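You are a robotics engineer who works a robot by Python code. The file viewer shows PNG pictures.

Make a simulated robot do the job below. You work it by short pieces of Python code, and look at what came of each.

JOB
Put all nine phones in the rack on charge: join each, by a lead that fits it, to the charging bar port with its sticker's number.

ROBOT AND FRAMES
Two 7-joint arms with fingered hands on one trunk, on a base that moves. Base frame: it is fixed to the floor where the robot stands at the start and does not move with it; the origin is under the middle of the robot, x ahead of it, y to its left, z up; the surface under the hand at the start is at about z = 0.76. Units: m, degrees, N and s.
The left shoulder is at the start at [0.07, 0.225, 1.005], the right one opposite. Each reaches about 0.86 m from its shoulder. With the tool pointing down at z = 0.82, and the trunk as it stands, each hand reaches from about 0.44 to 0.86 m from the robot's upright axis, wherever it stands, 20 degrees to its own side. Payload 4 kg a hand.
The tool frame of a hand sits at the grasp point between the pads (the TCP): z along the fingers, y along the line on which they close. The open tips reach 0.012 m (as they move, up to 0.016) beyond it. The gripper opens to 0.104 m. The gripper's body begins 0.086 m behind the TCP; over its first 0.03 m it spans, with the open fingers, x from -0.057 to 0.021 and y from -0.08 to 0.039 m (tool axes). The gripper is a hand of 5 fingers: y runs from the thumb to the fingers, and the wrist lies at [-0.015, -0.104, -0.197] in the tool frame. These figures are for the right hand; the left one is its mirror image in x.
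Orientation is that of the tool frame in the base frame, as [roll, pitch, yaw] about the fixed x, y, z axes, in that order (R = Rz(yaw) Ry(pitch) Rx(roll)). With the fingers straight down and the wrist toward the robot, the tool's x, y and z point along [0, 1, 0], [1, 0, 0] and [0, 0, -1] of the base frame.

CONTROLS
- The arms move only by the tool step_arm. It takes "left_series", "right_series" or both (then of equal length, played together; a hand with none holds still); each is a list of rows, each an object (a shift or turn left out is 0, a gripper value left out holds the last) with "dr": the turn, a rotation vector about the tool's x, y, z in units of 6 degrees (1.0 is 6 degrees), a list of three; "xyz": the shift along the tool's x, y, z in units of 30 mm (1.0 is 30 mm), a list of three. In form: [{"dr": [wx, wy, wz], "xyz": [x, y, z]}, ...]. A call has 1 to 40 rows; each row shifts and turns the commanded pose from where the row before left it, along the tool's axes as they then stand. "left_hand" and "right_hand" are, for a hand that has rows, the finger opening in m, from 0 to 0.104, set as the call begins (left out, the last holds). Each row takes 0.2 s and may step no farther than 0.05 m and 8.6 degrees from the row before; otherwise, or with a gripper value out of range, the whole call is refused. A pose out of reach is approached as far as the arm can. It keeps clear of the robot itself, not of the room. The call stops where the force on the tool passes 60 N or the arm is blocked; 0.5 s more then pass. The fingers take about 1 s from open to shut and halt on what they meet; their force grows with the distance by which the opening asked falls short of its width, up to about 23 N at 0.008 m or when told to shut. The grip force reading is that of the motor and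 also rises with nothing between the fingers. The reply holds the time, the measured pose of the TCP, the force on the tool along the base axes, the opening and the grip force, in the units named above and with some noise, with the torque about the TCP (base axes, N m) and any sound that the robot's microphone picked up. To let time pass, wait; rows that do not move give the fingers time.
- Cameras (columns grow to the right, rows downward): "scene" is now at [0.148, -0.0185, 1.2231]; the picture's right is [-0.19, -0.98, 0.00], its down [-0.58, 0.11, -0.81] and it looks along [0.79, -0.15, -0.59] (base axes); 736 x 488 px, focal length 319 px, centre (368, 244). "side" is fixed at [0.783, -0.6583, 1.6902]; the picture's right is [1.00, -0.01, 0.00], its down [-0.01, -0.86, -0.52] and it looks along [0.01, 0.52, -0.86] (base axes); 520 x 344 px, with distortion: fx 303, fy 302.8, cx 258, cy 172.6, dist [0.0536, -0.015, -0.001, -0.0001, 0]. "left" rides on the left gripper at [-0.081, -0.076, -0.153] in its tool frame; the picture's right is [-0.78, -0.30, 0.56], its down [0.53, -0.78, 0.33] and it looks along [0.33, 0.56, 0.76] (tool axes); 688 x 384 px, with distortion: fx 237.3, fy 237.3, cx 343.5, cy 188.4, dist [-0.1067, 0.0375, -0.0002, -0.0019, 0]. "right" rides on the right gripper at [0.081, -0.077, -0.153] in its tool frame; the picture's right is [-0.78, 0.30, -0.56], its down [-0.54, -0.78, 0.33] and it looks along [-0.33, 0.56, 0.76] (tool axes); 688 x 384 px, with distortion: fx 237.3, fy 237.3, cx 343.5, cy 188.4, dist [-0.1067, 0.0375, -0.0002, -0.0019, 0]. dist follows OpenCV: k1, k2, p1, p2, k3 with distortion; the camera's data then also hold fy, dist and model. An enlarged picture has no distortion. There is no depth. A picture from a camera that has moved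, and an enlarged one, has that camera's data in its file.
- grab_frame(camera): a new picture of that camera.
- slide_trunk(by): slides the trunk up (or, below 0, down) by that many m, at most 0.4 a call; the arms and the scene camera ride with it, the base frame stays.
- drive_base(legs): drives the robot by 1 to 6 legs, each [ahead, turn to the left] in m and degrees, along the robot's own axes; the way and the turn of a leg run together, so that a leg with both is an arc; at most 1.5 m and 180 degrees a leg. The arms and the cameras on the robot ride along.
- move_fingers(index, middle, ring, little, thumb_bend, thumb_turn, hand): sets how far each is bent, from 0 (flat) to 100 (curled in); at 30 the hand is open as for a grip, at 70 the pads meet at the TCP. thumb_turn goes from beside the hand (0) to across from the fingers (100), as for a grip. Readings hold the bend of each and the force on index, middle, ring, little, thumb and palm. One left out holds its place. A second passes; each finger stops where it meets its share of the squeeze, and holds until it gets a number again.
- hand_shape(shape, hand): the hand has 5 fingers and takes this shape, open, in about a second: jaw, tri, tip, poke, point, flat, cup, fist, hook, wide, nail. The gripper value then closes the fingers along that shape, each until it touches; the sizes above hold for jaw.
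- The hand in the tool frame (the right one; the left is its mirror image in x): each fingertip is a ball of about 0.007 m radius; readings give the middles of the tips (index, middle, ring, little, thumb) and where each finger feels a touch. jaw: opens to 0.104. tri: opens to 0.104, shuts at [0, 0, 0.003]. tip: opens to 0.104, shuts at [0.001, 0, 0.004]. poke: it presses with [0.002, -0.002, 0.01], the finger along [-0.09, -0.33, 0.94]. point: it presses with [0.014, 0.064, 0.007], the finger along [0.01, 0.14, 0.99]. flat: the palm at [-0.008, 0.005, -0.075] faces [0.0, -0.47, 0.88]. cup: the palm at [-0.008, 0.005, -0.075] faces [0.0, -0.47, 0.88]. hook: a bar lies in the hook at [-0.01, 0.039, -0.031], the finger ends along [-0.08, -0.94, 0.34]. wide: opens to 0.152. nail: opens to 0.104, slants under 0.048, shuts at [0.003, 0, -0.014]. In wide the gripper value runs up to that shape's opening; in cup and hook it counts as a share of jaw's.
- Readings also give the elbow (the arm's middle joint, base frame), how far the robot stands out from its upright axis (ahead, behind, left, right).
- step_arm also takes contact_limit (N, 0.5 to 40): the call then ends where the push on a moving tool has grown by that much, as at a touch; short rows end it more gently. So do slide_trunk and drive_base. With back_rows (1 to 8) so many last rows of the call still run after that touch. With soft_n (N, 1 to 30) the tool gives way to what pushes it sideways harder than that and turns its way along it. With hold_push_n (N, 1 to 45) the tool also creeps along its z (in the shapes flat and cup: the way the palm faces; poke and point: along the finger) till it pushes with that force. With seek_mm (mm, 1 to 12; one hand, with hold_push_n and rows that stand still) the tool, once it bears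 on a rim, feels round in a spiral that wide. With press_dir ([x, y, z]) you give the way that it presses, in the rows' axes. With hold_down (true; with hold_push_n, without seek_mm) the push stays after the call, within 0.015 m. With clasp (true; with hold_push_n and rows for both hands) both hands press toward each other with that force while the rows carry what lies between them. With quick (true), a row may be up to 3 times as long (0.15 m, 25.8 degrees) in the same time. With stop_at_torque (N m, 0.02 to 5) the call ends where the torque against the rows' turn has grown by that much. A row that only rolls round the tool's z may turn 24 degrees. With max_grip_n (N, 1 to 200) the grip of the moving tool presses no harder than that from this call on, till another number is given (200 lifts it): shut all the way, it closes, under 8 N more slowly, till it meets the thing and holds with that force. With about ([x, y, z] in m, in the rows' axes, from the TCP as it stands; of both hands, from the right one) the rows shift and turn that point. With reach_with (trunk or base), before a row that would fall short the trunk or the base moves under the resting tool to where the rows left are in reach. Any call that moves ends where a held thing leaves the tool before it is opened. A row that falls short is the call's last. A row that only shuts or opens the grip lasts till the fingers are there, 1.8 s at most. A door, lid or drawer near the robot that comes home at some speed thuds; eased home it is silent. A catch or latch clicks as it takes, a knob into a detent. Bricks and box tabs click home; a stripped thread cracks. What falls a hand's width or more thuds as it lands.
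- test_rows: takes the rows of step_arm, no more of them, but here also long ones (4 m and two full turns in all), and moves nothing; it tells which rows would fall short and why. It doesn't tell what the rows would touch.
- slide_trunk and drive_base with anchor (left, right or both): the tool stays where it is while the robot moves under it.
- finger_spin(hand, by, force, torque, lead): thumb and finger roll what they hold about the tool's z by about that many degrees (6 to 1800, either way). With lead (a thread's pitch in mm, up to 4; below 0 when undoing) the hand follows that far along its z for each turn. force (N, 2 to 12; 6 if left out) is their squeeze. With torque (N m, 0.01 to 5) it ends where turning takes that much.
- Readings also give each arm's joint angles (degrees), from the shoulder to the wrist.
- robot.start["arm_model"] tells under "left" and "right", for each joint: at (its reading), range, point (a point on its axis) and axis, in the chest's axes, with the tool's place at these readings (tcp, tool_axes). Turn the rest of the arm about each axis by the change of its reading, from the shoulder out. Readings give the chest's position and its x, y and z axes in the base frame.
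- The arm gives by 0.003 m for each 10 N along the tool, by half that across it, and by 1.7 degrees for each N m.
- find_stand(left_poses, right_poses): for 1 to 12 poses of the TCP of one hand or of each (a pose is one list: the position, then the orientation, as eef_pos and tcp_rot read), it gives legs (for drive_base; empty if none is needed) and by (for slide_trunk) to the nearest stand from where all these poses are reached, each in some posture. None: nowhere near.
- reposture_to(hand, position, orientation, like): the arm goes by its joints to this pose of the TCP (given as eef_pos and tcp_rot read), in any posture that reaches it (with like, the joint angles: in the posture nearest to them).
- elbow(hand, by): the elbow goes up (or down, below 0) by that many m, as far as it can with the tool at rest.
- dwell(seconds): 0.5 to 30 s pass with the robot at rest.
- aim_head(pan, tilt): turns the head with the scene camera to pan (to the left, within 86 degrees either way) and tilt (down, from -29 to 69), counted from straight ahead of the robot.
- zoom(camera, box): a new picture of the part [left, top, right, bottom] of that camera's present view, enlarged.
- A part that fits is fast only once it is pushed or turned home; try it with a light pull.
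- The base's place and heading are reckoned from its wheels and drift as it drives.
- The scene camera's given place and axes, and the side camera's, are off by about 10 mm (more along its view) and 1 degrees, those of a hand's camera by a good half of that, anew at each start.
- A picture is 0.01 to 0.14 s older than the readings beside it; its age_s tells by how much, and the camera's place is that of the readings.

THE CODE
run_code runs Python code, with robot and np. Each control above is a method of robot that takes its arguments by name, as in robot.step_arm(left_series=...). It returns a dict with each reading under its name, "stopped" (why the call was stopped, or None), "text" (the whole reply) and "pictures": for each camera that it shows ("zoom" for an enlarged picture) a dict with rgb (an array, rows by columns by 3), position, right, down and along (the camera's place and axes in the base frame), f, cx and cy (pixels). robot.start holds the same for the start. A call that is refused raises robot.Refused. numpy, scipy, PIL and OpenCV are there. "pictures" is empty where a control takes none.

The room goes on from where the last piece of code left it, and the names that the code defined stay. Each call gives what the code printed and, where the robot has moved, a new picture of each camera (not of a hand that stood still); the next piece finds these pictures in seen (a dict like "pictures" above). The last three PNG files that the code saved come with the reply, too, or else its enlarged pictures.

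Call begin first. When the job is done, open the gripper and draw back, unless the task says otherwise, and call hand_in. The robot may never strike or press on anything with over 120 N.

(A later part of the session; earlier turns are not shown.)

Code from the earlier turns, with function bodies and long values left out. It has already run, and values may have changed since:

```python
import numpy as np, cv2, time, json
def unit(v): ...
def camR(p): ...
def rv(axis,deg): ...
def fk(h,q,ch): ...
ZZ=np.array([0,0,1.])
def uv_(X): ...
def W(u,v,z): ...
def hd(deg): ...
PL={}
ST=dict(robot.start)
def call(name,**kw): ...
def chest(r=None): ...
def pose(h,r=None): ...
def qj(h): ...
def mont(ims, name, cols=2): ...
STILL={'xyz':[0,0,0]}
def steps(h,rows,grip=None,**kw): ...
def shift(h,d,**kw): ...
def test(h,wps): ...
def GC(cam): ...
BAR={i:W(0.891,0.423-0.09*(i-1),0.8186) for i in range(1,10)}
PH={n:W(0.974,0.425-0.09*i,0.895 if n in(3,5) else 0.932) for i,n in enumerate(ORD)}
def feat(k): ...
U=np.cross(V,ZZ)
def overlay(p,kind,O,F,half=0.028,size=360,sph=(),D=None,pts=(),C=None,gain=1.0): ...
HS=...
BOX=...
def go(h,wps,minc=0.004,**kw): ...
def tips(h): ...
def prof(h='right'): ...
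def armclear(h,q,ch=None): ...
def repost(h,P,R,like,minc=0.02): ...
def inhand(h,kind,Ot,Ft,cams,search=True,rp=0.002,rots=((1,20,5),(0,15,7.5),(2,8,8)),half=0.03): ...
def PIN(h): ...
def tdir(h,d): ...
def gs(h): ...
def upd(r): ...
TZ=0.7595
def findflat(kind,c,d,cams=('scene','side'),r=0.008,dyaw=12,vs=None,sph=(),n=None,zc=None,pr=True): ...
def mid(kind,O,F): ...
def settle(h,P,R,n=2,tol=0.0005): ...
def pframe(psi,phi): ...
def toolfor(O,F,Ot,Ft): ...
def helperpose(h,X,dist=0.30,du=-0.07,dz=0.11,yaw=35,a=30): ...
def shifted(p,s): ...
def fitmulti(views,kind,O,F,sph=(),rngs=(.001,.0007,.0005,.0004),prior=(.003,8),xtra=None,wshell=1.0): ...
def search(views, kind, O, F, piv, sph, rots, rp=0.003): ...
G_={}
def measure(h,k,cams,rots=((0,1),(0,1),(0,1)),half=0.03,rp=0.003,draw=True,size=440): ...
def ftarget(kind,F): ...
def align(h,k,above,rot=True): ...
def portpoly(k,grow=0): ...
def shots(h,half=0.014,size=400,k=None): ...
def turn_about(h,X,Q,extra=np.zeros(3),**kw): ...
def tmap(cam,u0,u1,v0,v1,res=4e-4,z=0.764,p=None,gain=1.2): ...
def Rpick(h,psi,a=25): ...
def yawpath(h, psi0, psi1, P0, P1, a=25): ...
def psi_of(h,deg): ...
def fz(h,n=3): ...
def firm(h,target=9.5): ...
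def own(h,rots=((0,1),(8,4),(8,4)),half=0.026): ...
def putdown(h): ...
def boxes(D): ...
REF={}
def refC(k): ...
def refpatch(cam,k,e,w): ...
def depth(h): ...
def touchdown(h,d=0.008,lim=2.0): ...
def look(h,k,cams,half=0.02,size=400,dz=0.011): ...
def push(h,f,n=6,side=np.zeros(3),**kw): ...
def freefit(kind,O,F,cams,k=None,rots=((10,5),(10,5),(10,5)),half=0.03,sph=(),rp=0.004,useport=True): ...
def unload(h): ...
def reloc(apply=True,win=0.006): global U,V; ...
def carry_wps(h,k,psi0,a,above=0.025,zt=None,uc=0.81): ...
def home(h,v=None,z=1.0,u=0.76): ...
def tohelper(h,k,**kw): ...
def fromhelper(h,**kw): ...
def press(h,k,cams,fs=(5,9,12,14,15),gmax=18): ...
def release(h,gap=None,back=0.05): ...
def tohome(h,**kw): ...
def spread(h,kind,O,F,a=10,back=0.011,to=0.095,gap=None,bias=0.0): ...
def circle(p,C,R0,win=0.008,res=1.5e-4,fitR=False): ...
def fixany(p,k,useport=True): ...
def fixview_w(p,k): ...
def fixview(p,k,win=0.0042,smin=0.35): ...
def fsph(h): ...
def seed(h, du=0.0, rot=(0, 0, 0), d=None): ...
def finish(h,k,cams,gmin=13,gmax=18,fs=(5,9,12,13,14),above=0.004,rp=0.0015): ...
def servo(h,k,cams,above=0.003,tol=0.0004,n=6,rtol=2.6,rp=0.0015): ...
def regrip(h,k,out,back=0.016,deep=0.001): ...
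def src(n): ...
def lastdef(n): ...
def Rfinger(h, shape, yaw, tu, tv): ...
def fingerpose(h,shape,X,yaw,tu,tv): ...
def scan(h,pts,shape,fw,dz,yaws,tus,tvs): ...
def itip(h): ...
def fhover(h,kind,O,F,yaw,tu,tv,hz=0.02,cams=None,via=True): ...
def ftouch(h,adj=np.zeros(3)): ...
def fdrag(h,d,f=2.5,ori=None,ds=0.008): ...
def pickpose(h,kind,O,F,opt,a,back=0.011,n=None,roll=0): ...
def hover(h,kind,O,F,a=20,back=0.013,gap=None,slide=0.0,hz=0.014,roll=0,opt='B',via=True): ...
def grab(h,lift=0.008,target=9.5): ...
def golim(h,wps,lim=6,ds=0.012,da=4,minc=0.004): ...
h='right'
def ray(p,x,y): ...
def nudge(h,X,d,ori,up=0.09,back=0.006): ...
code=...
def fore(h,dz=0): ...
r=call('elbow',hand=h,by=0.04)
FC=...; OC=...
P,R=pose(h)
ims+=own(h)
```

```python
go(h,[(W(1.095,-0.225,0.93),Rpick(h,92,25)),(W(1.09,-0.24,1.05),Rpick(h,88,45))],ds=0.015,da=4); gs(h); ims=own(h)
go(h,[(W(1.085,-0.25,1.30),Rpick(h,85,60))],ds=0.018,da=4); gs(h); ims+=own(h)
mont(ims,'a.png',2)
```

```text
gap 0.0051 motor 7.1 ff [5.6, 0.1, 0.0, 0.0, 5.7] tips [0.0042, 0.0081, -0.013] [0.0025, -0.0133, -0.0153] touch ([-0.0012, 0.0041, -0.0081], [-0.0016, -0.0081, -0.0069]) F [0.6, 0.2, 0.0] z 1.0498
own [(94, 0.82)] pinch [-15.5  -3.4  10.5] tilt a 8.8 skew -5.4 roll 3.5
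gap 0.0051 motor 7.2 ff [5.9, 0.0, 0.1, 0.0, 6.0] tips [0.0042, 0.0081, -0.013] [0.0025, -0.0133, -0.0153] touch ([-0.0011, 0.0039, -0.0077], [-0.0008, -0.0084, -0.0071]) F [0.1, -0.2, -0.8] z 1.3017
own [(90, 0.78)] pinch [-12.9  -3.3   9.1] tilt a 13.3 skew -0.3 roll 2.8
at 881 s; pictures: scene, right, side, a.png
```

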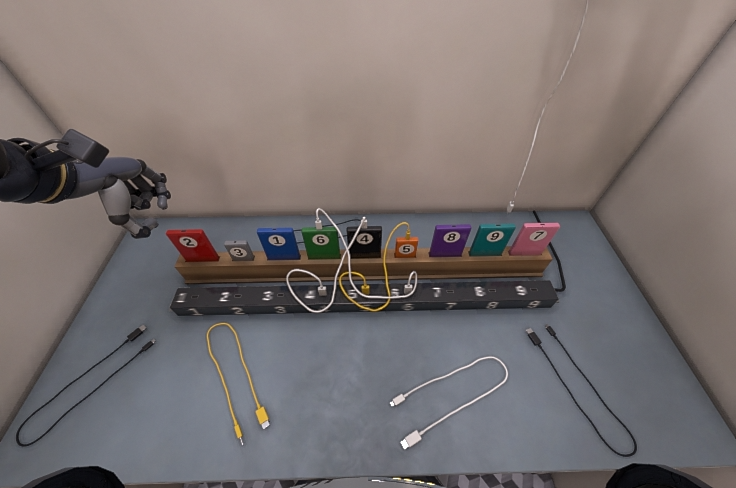

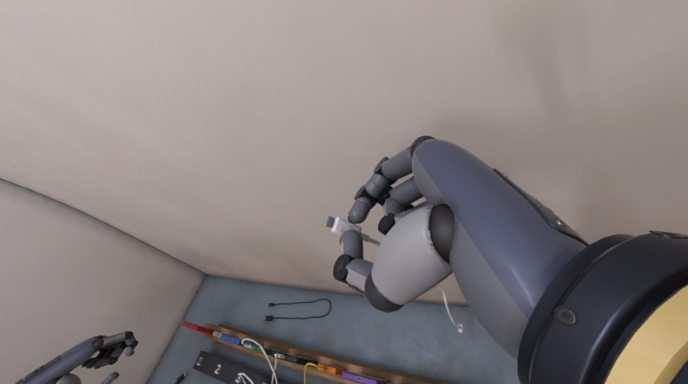

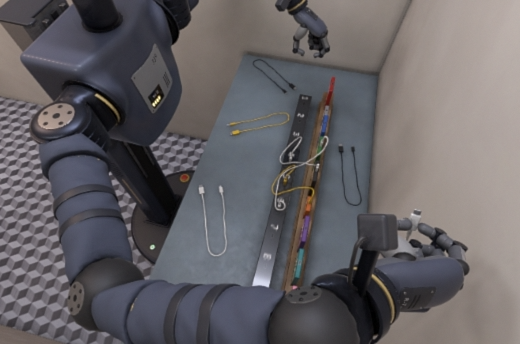

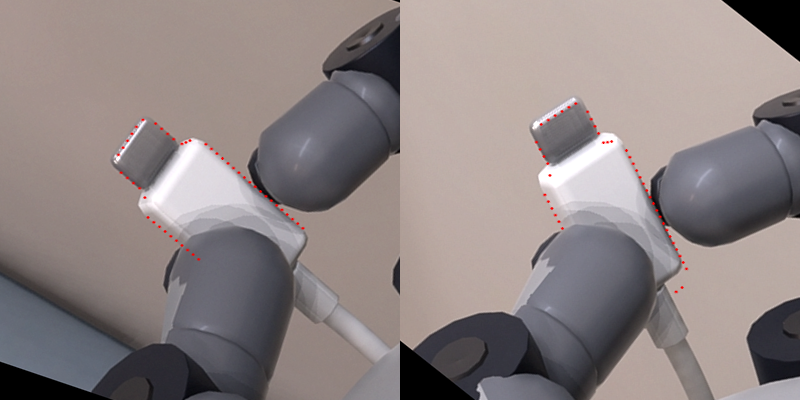

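```python
def tri(obs):
    A=np.zeros((3,3)); b=np.zeros(3)
    for p,(x,y) in obs:
        if p.get('dist') is not None and np.any(p.get('dist')):
            K=np.array([[p['f'],0,p['cx']],[0,p.get('fy',p['f']),p['cy']],[0,0,1]]); xy=cv2.undistortPoints(np.array([[[x,y]]],float),K,np.array(p['dist'],float))[0,0]; d=unit(camR(p)@np.array([xy[0],xy[1],1]))
        else: d=ray(p,x,y)
        M=np.eye(3)-np.outer(d,d); A+=M; b+=M@p['position']
    return np.linalg.solve(A,b)
X=tri([(GC('scene'),(509,211)),(GC('right'),(461,332))]); print(uv_(X),uv_(pose(h)[0]))
Lh=pose(h)[0][2]-X[2]; print(Lh)
zt=max(0.96+Lh,1.42)
go(h,[(W(1.07,-0.22,zt),Rpick(h,85,60))],ds=0.015,da=4); gs(h)
go(h,[(W(0.81,-0.20,zt),Rpick(h,105,50))],ds=0.01,da=3); gs(h)
go(h,[(W(0.81,-0.20,TZ+Lh+0.04),Rpick(h,100,45))],ds=0.015,da=3); steps(h,[STILL]*5); gs(h)
mont(own(h),'a.png',1)
```

```text
[ 1.097  -0.3144  0.8353] [ 1.0848 -0.2478  1.3017]
0.46644788005368887
gap 0.0052 motor 6.4 ff [6.1, 0.1, 0.1, 0.1, 5.6] tips [0.004, 0.0089, -0.0137] [0.0031, -0.0128, -0.0149] touch ([-0.0002, 0.0041, -0.0078], [-0.0011, -0.0074, -0.0076]) F [0.0, -0.4, 0.2] z 1.4249
gap 0.0046 motor 7.0 ff [5.6, 0.0, 0.0, 0.1, 5.5] tips [0.0052, 0.0082, -0.0129] [0.0031, -0.0128, -0.0149] touch ([0.0013, 0.004, -0.0079], [-0.0004, -0.0079, -0.0066]) F [-0.3, 0.5, 0.8] z 1.4264
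gap 0.0046 motor 7.2 ff [5.5, 0.1, 0.0, 0.0, 5.6] tips [0.0052, 0.0082, -0.0129] [0.0031, -0.0128, -0.0149] touch ([0.001, 0.0046, -0.0067], [-0.0002, -0.008, -0.007]) F [0.5, -0.3, -0.1] z 1.2651
own [(90, 0.91)] pinch [-14.6  -3.5  10.5] tilt a 6.9 skew -2.8 roll 4.3
at 897 s; pictures: scene, right, side, a.png
```

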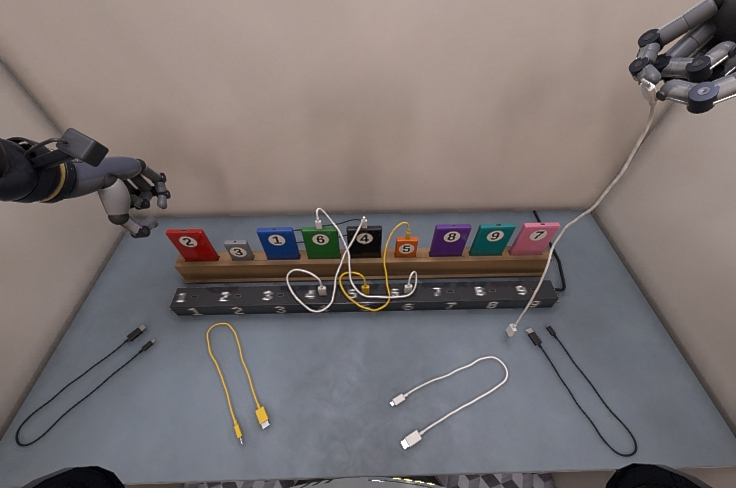

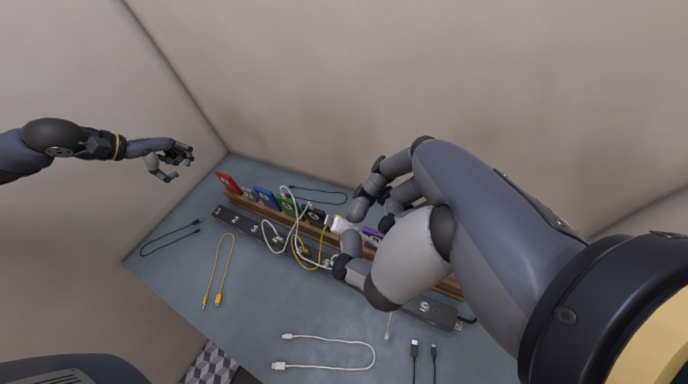

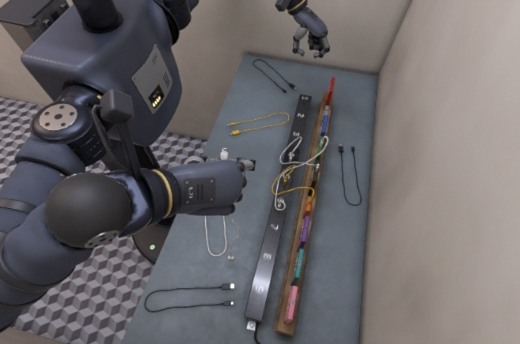

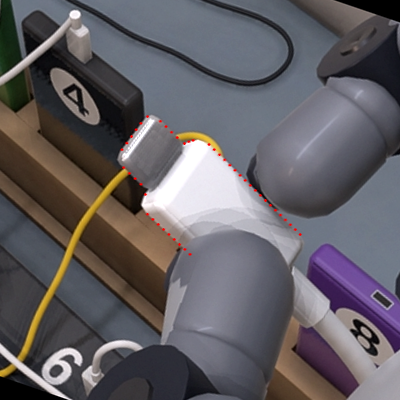

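```python
go(h,[(W(0.80,-0.16,1.20),Rpick(h,97,45)),(W(0.79,0.0,1.03),Rpick(h,93,38)),(W(0.78,0.13,0.88),Rpick(h,92,22))],ds=0.015,da=3); gs(h)
go(h,[(W(0.775,0.19,0.785),Rpick(h,92,3))],ds=0.01,da=3); gs(h)
mont(own(h)+[tmap('scene',0.6,0.9,-0.35,0.35,res=7e-4)],'a.png',2)
```

```text
NOT MOVED (0.07, 'pip_i', 'cords64') right hand would fall short: row 3, 4, 5, 6 (row 3: joint 4 at its end (1 is at the shoulder); short by 0.05 m and 2.0 degrees; another posture of the arm reaches the last pose; with reach_with the robot looks for a place from which the rows are in reach)
right fingertips at the last pose, as now bent (base frame): [[0.795, -0.067, 0.895], [0.779, -0.094, 0.932], [0.774, -0.11, 0.932], [0.77, -0.123, 0.933], [0.774, -0.065, 0.896]]
Traceback (most recent call last):
  File "code128", line 2, in <module>
    go(h,[(W(0.80,-0.16,1.20),Rpick(h,97,45)),(W(0.79,0.0,1.03),Rpick(h,93,38)),(W(0.78,0.13,0.88),Rpick(h,92,22))],ds=0.015,da=3); gs(h)
    ~~^^^^^^^^^^^^^^^^^^^^^^^^^^^^^^^^^^^^^^^^^^^^^^^^^^^^^^^^^^^^^^^^^^^^^^^^^^^^^^^^^^^^^^^^^^^^^^^^^^^^^^^^^^^^^^^^^^^^^^^^^^^^
RuntimeError: path
at 899 s; pictures: scene, side
```

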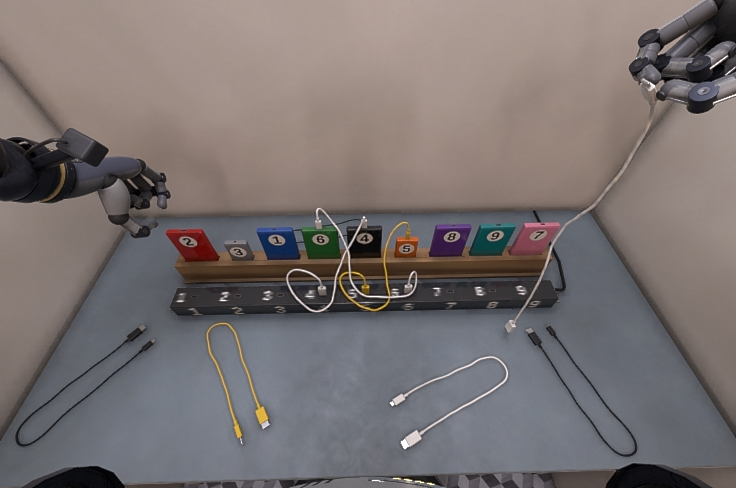

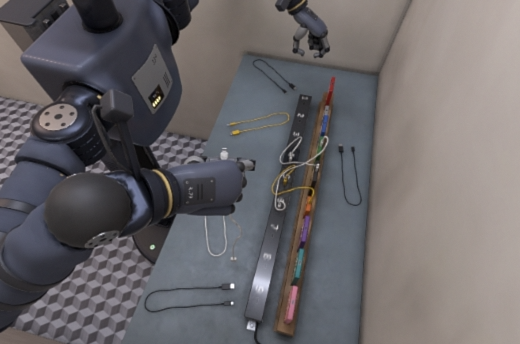

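```python
for ps in (115,130,145,160):
    wps=[(W(0.80,-0.16,1.20),Rpick(h,(100+ps)/2,45)),(W(0.79,-0.07,1.11),Rpick(h,ps,35)),(W(0.79,0.0,1.03),Rpick(h,ps,28)),(W(0.78,0.13,0.88),Rpick(h,(ps+92)/2,15)),(W(0.775,0.19,0.785),Rpick(h,95,3))]
    t=test(h,wps); print(ps,t[:150])
    if t.startswith('every'): break
if t.startswith('every'):
    go(h,wps,ds=0.014,da=3); gs(h)
    mont(own(h)+[tmap('scene',0.6,0.9,-0.35,0.35,res=7e-4)],'a.png',2)
```

```text
115 every row is in reach
right fingertips at the last pose, as now bent (base frame): [[0.806, -0.002, 0.8], [0.794, -0.017, 0.844], [0.789, -0.033, 0.85
gap 0.0046 motor 7.3 ff [5.5, 0.0, 0.1, 0.0, 5.4] tips [0.0052, 0.0082, -0.0129] [0.0031, -0.0128, -0.0149] touch ([0.0001, 0.0039, -0.0062], [-0.0003, -0.0083, -0.0071]) F [0.2, 0.5, -0.1] z 0.7875
own [(95, 0.91)] pinch [-16.6  -3.2  10.6] tilt a 6.0 skew -2.4 roll 4.9
at 911 s; pictures: scene, right, side, a.png
```

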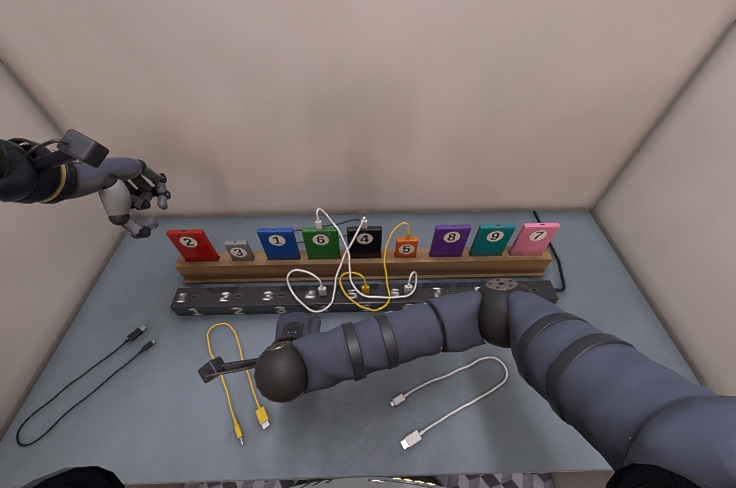

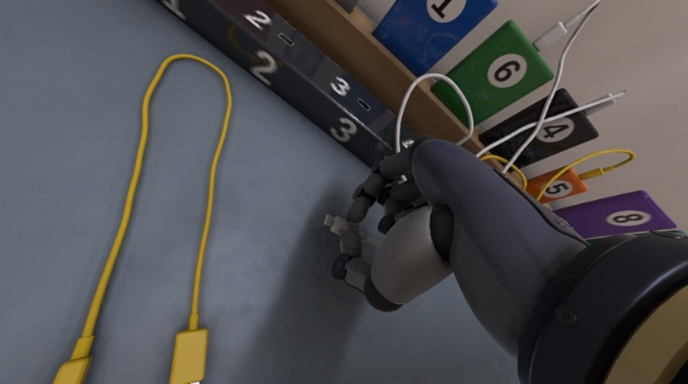

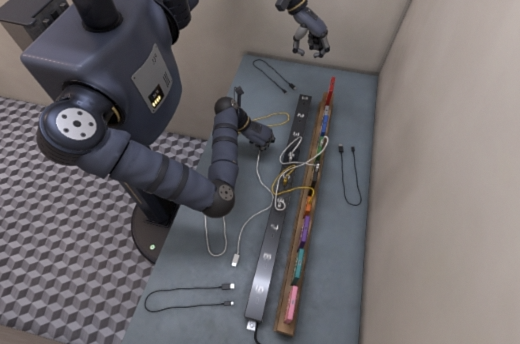

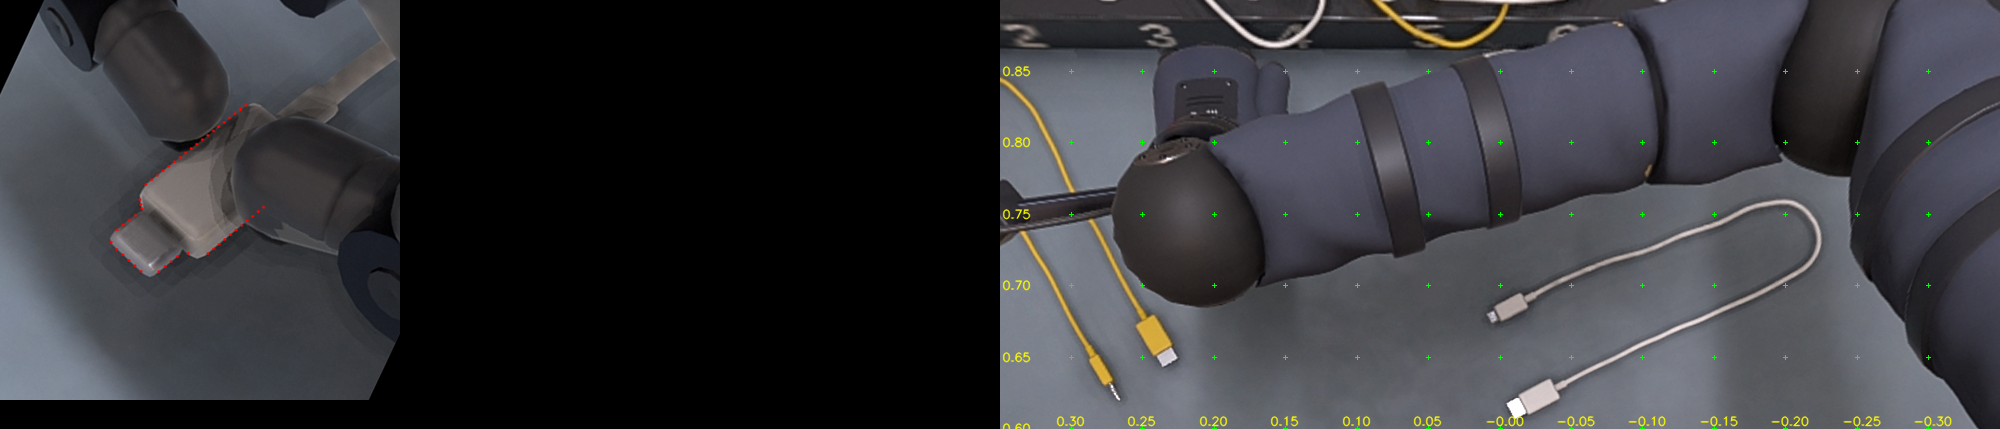

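```python
for ps,u in ((175,0.70),(165,0.72),(150,0.74)):
    wps=[(W(0.76,0.18,0.785),Rpick(h,130,3)),(W(u,0.15,0.785),Rpick(h,ps,3)),(W(u,0.15,0.765),Rpick(h,ps,3))]
    t=test(h,wps); print(ps,t[:200])
    if t.startswith('every'): break
if t.startswith('every'):
    go(h,wps,ds=0.012,da=4); gs(h)
    ims=putdown(h); PL['wBC']=('C',G_[h]['Ow'],G_[h]['Fw'])
    shift(h,ZZ*0.06)
    go(h,[(W(0.82,-0.05,0.98),Rpick(h,130,10)),home(h,v=-0.33,z=1.05,u=0.86)])
    mont([tmap('scene',0.6,0.9,-0.45,0.45,res=7e-4)],'a.png',1)
```

```text
175 every row is in reach
right fingertips at the last pose, as now bent (base frame): [[0.715, -0.016, 0.777], [0.727, -0.031, 0.821], [0.742, -0.038, 0.827], [0.753, -0.043, 0.833], [0.71, -0.037, 0.779
gap 0.0046 motor 7.2 ff [5.5, 0.0, 0.1, 0.1, 5.4] tips [0.0052, 0.0082, -0.0129] [0.0031, -0.0128, -0.0149] touch ([0.0003, 0.0034, -0.0079], [-0.0004, -0.0073, -0.007]) F [-0.4, -0.4, -0.1] z 0.7646
C score 0.41 mid [0.6934 0.1498 0.7624] hd 161.8 [(115, 0.48)]
at 926 s; pictures: scene, right, side, a.png
```

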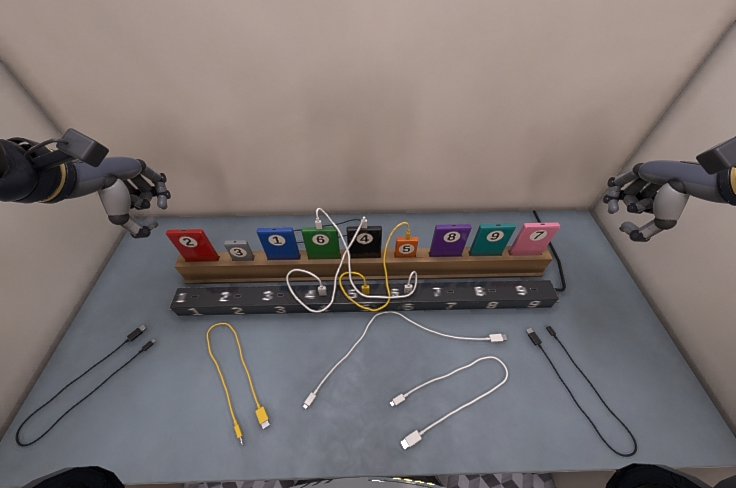

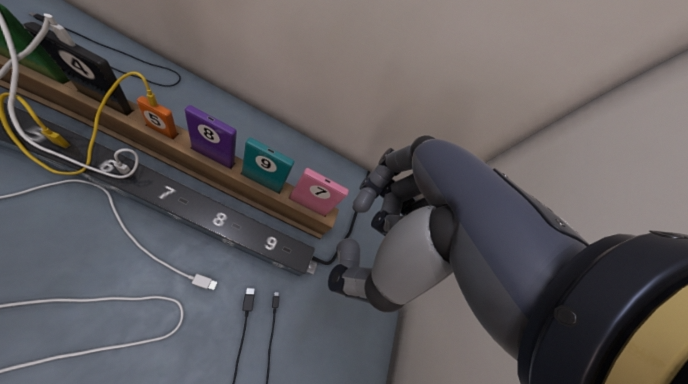

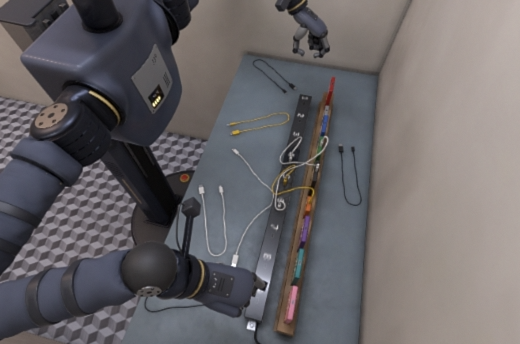

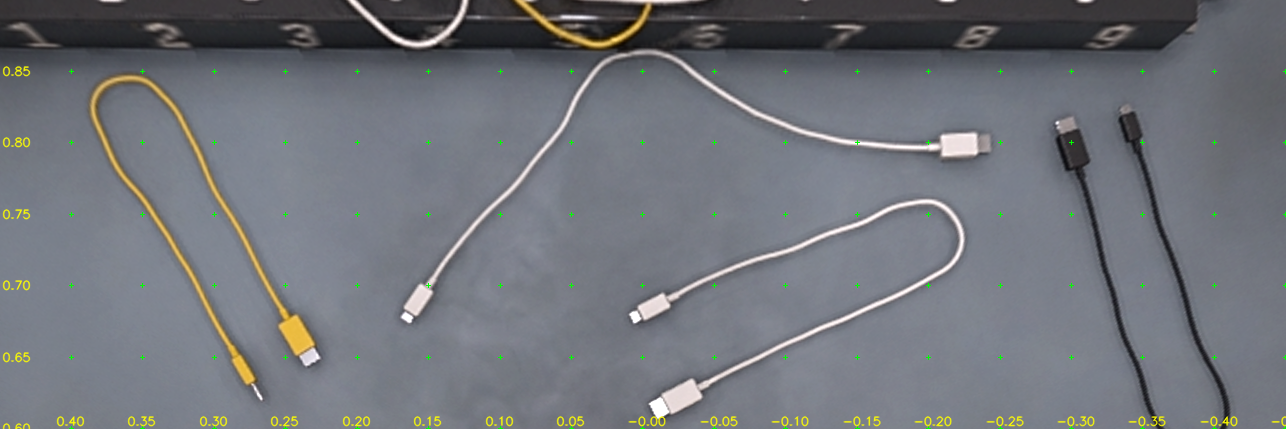

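```python
r=call('drive_base',legs=[[-0.14,0]]); print(r['stopped'], uv_(ST['chest position']))
HS['wrist']=((-0.015,-0.104,-0.197),0.044)
go('right',[home('right',v=-0.25,z=1.03)]); go('left',[home('left',v=0.42,z=1.03)])
reloc(apply=True)
print(uv_(BAR[3]),uv_(PH[3]))
OA,FA,vs=findflat('A',W(0.663,0.243,0),hd(-150),cams=['scene'],r=0.008); OR,FR,vs2=findflat('R',W(0.643,0.279,0),hd(-149),cams=['scene'],r=0.008)
mont([overlay(vs[0],'A',OA,FA,0.05,400),overlay(vs2[0],'R',OR,FR,0.05,400)],'a.png',2)
print({k:(np.round(uv_(v)*1000,1) if hasattr(v,'shape') else v) for k,v in list(REF.items())[:0]}, list(REF.keys()))
print(lastdef('fixany')[1])
```

```text
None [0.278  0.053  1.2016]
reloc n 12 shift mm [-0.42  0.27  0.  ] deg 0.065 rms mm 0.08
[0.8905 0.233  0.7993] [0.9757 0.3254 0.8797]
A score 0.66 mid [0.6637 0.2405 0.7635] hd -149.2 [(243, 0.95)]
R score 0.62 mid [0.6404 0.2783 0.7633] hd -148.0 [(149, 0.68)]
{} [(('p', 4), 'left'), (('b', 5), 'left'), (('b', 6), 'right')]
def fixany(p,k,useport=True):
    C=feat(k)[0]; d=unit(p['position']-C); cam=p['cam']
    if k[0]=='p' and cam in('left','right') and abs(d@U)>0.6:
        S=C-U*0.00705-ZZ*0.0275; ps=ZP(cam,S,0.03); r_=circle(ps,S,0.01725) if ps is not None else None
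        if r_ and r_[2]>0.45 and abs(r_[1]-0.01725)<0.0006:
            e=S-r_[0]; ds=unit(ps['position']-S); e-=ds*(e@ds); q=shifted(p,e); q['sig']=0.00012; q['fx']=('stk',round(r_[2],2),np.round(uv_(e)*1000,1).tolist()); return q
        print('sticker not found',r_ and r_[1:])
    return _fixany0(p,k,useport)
at 930 s; pictures: scene, right, left, side, a.png
```

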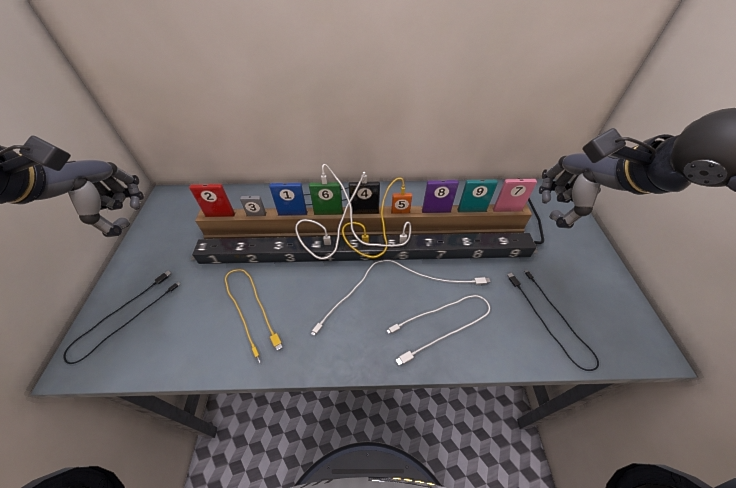

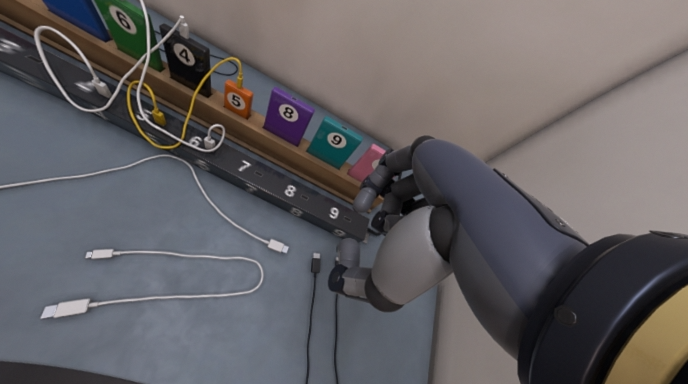

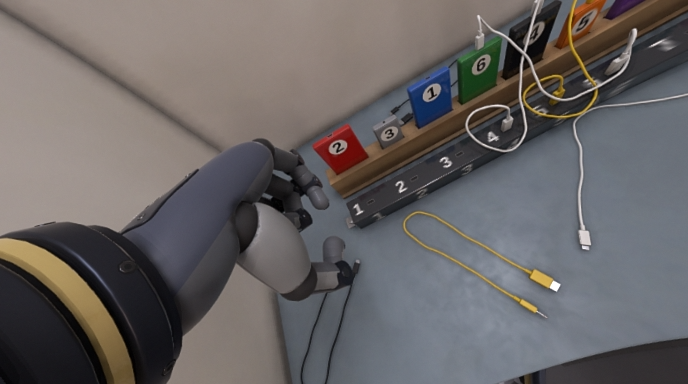

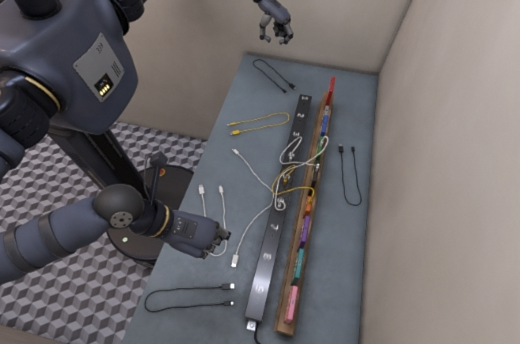

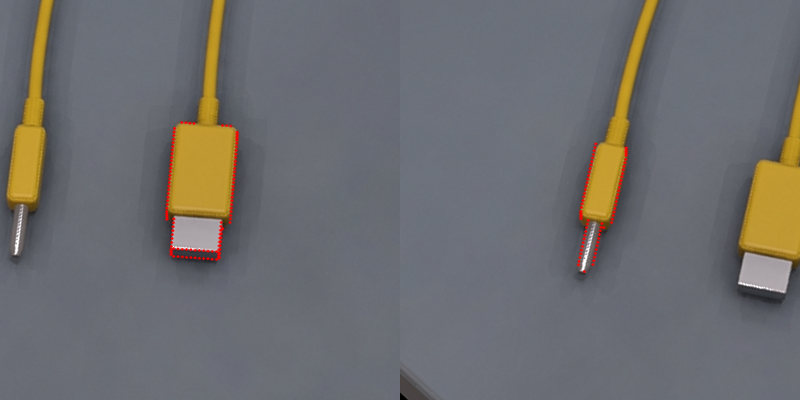

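```python
h='left'; k=('b',3)
go(h,[(W(0.70,0.30,0.90),Rpick(h,-140,10))])
OA,FA=spread(h,'A',OA,FA)
ims=hover(h,'A',OA,FA,a=22,back=0.016)
ims+=grab(h)
mont(ims,'a.png',3)
```

```text
spread tip z [0.769  0.7697] [0.0, 0.0, 0.1, 0.0, 0.3, 0.0]
A score 0.73 mid [0.6632 0.2383 0.7635] hd -148.6 [(187, 0.87)]
touch True tip z [0.7689 0.7697] [0.0, 0.0, 0.0, 0.0, 0.8, 0.1] F [-0.3, 0.3, 0.5]
gap 0.0116 motor 4.8 ff [6.9, 0.0, 0.0, 0.0, 6.1] tips [-0.0031, 0.0119, -0.0136] [-0.0024, -0.0148, -0.0149] touch ([0.0, 0.0091, -0.0103], [-0.0022, -0.0082, -0.0139]) F [-0.1, 0.4, 2.5] z 0.755
gap 0.0115 motor 4.8 ff [4.8, 0.0, 0.1, 0.1, 4.8] tips [-0.0033, 0.012, -0.0132] [-0.0024, -0.0148, -0.0149] touch ([-0.0001, 0.0071, -0.011], [-0.002, -0.0096, -0.0132]) F [0.4, 0.1, -0.3] z 0.7606
max_grip 9.9 gap 0.01 motor 9.6 ff [9.1, 0.0, 0.1, 0.0, 9.3] tips [-0.0041, 0.0123, -0.0136] [-0.0025, -0.0149, -0.0149] touch ([-0.0016, 0.0075, -0.0103], [-0.0015, -0.0095, -0.0121]) F [-0.4, -0.1, -0.9] z 0.7605
own [(140, 0.96)] pinch [-17.3   0.7   6.2] tilt a 23.2 skew -0.9 roll 0.9
at 960 s; pictures: scene, left, side, a.png
```

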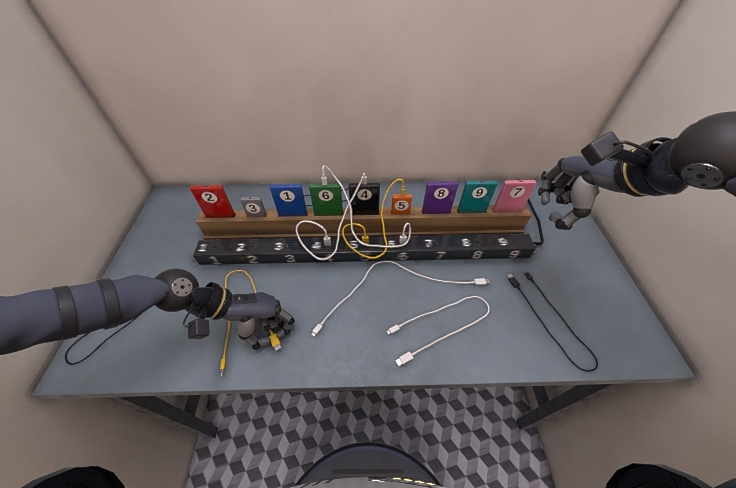

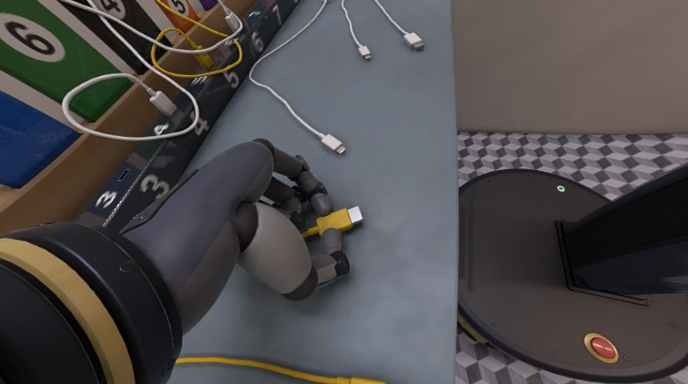

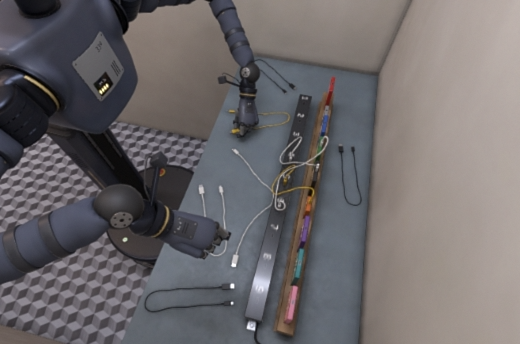

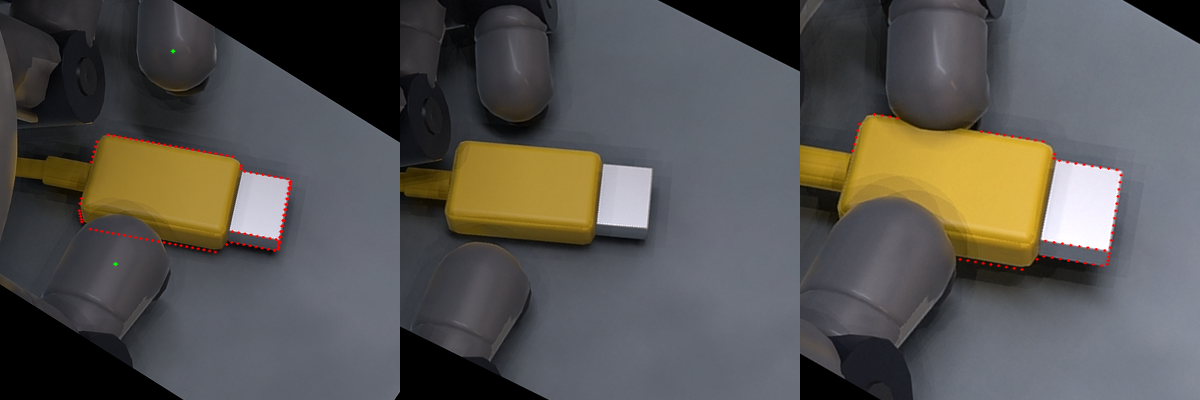

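```python
CORDBOX={b:BOX.pop(b) for b in ('cords64','cords5')}
go(h,carry_wps(h,k,-149,22,above=0.025),ds=0.02,da=5); gs(h)
tohelper('right',k,du=-0.06,dz=0.17,dist=0.30)
cams=['left','right']
measure(h,k,cams,rots=((8,8),(8,4),(8,4)),rp=0.004)
mont(G_[h]['ims'],'a.png',2); gs(h)
```

```text
gap 0.0101 motor 10.2 ff [9.0, 0.1, 0.0, 0.1, 9.1] tips [-0.0041, 0.0123, -0.0136] [-0.0025, -0.0149, -0.0149] touch ([0.0001, 0.0073, -0.0094], [-0.0016, -0.0085, -0.0105]) F [-0.5, 0.0, -0.3] z 0.8469
helper [0.9337 0.0918 0.9629]
tip-port mm [-1.53  0.31 24.11] rot uvz [-0.1 -0.3  1.8] [(147, 0.9), (98, 0.69)] [(0.76, [-0.0, 0.0, -0.4]), (0.62, [1.4, -0.4, -0.3])] S [[0.0, -0.0], [0.0, 0.0]] pinch [-17.6   2.    6. ]
gap 0.0101 motor 10.3 ff [9.0, 0.0, 0.1, 0.0, 9.2] tips [-0.0041, 0.0123, -0.0136] [-0.0025, -0.0149, -0.0149] touch ([-0.0008, 0.0067, -0.0094], [-0.0005, -0.0089, -0.0111]) F [-0.1, 0.7, -0.4] z 0.8473
at 975 s; pictures: scene, right, left, side, a.png
```

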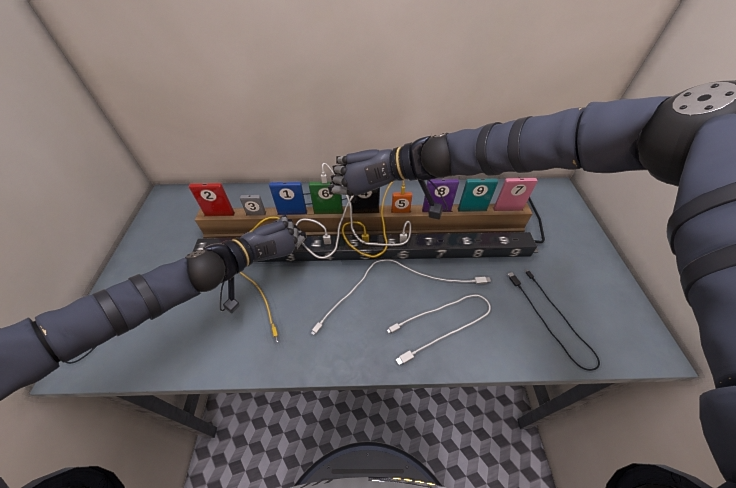

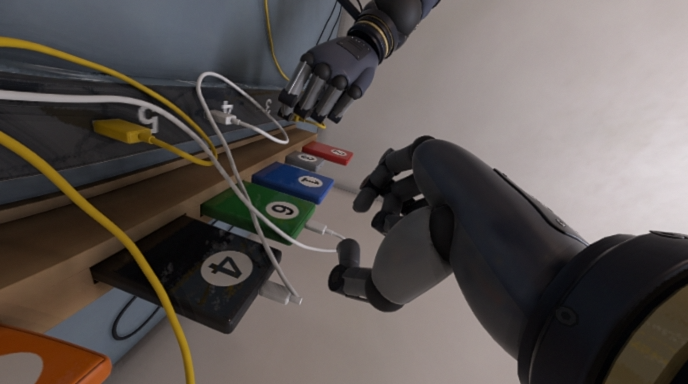

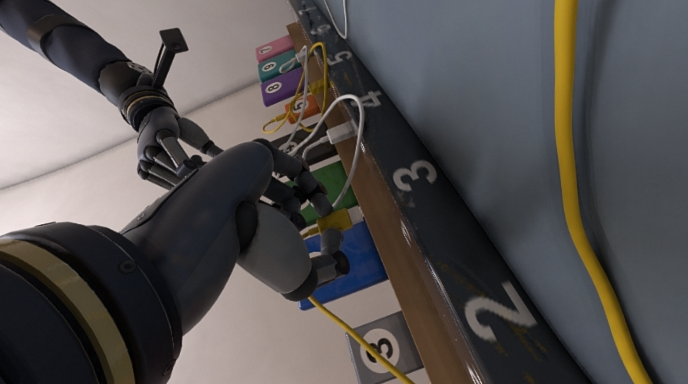

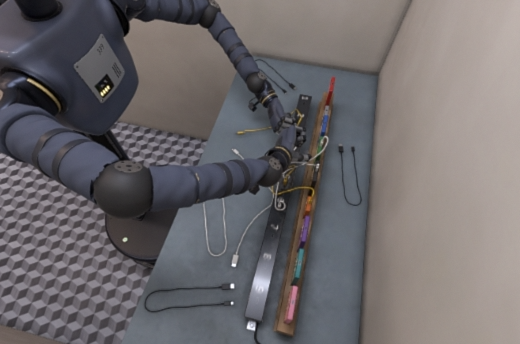

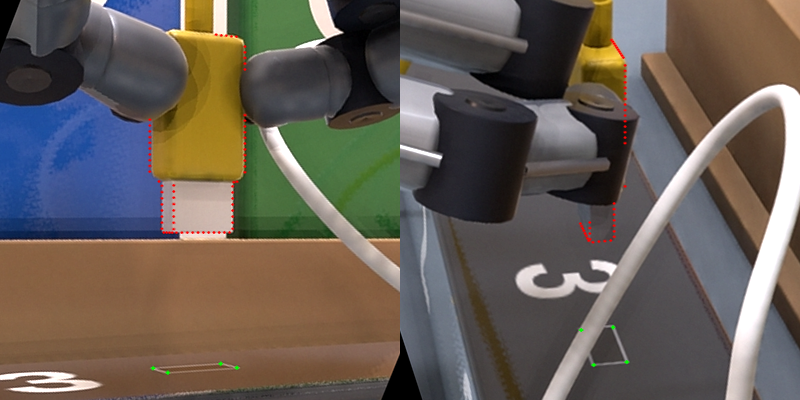

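```python
code='''
def rehelp(h,k,**kw):
    C=feat(k)[0]; d=dict(du=-0.05,dz=0.11,yaw=33); d.update(kw); Ph,Rh=helperpose(h,C,**d); P,R=pose(h)
    go(h,[((P+Ph)/2+ZZ*0.015,Rh),(Ph,Rh)],minc=0.008,ds=0.015); print('helper',uv_(Ph))
'''
open('lib42.py','w').write(code); exec(code)
rehelp('right',k,du=-0.025,dz=0.20,dist=0.37,yaw=25)
measure(h,k,cams,rots=((4,4),(4,4),(8,4)),rp=0.003)
mont(G_[h]['ims'],'a.png',2)
```

```text
helper [0.9898 0.0059 0.9929]
tip-port mm [-1.6  -0.65 23.05] rot uvz [-2.   0.4 -1.1] [(144, 0.83), (163, 0.73)] [(0.73, [0.1, 0.2, -0.3]), (0.73, [2.5, -0.3, -0.4])] S [[-0.0, 0.0], [-0.0, -0.0]] pinch [-18.4   2.1   5.9]
at 982 s; pictures: scene, right, side, a.png
```

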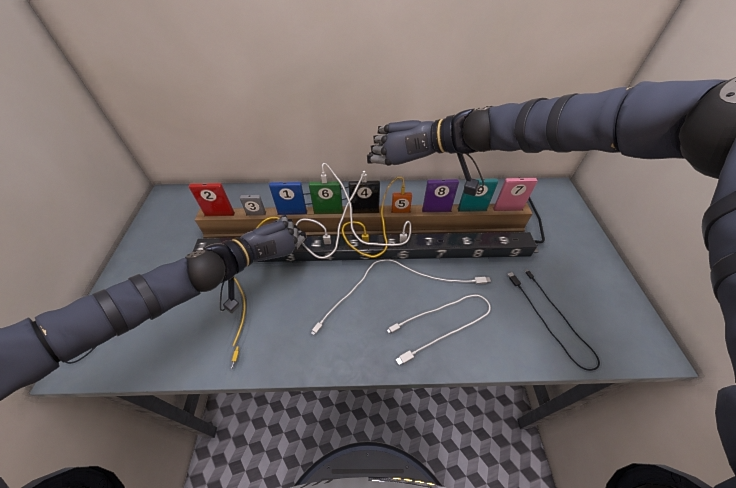

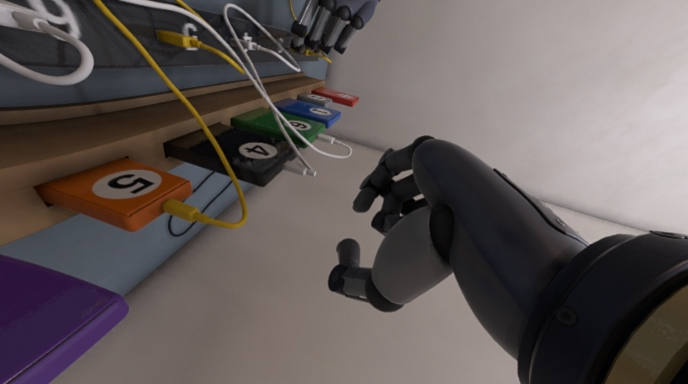

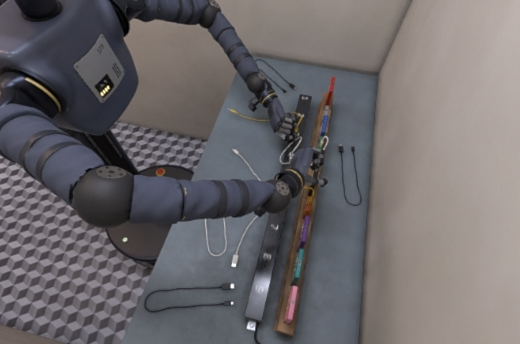

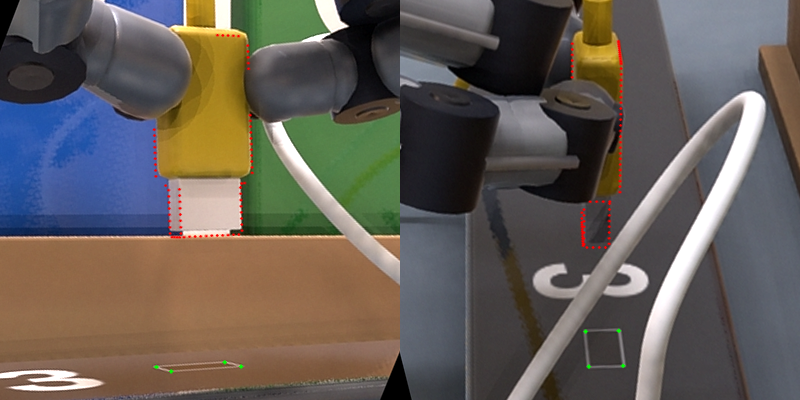

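```python
servo(h,k,cams,0.004,rp=0.0015,tol=0.0004)
mont(shots(h,k=k,size=350,half=0.018),'a.png',4); gs(h)
```

```text
tip-port mm [-0.39  0.1   4.66] rot uvz [-1.5  0.  -0.8] [(148, 0.86), (156, 0.74)] [('ref', 0.92, [-0.1, -0.2, -0.4]), (0.59, [2.4, -0.3, -0.3])] S [[-0.0, 0.0], [-0.0, 0.0]] pinch [-18.8   2.8   6.1]
tip-port mm [-0.15  0.35  4.41] rot uvz [-1.3  0.3 -0.5] [(150, 0.87), (154, 0.78)] [('ref', 0.92, [-0.2, -0.3, -0.4]), (0.61, [2.4, -0.3, -0.3])] S [[-0.0, 0.0], [-0.0, 0.0]] pinch [-18.8   2.7   6. ]
gap 0.0101 motor 10.2 ff [9.4, 0.0, 0.0, 0.1, 9.5] tips [-0.0041, 0.0123, -0.0136] [-0.0033, -0.0142, -0.0148] touch ([-0.0011, 0.0066, -0.0106], [-0.0023, -0.0082, -0.011]) F [-0.4, -0.8, -0.4] z 0.8288
at 990 s; pictures: scene, left, side, a.png
```

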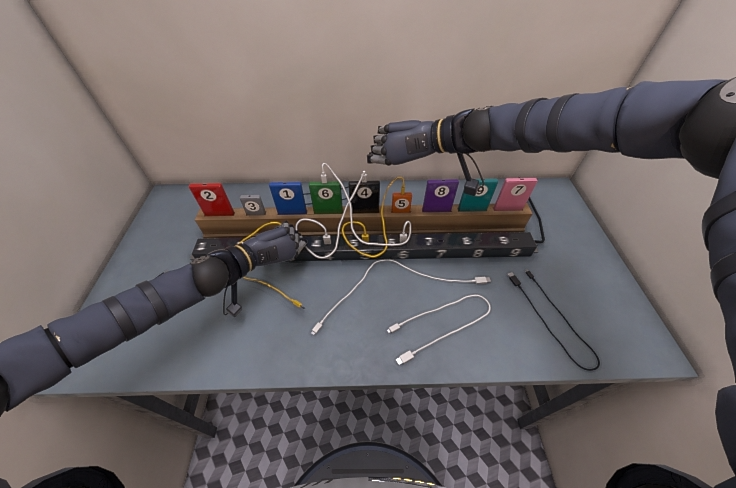

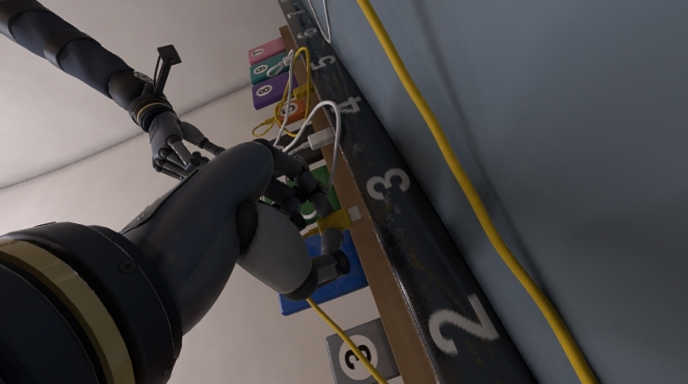

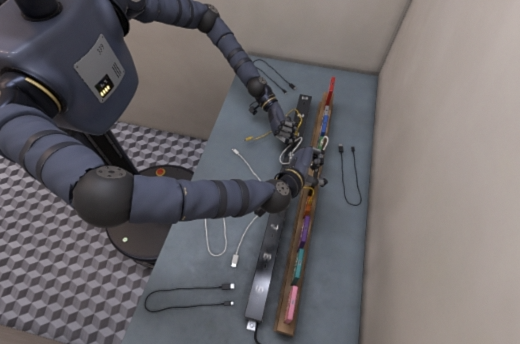

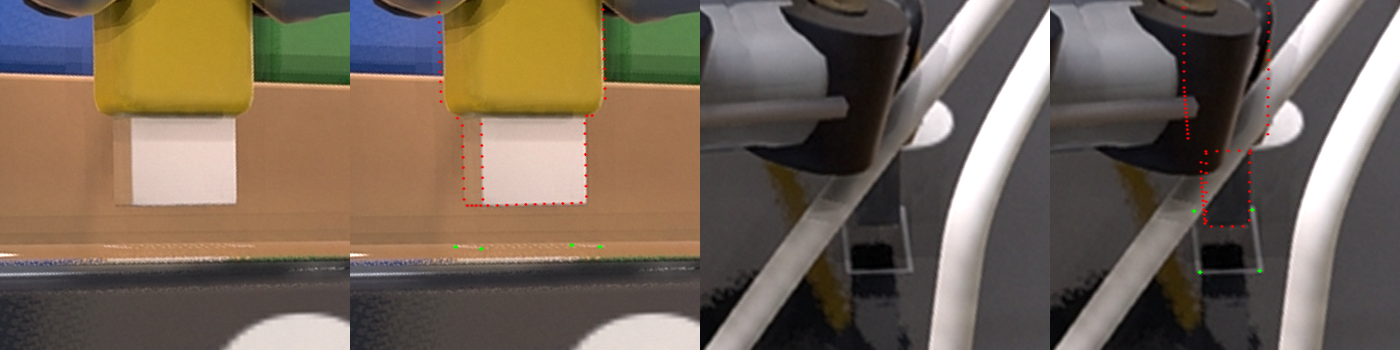

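```python
touchdown(h,0.009,2.5); G_[h]['gmin']=11; G_[h]['snap']=False
ims=look(h,k,cams[:1],size=300)
if depth(h)>0.8: ims+=press(h,k,cams,fs=(4,7,10,12,13),gmax=18)
gs(h); ims+=look(h,k,cams[1:],size=300); mont(ims,'a.png',4)
```

```text
touchdown True hand depth 0.8 heard None
gap 0.0102 motor 10.3 ff [10.3, 0.0, 0.0, 0.0, 10.1] tips [-0.0041, 0.0123, -0.0136] [-0.0033, -0.0142, -0.0148] touch ([-0.0013, 0.0074, -0.0099], [-0.0009, -0.0092, -0.0112]) F [-0.4, -0.9, 0.2] z 0.8236
at 997 s; pictures: scene, left, side, a.png
```

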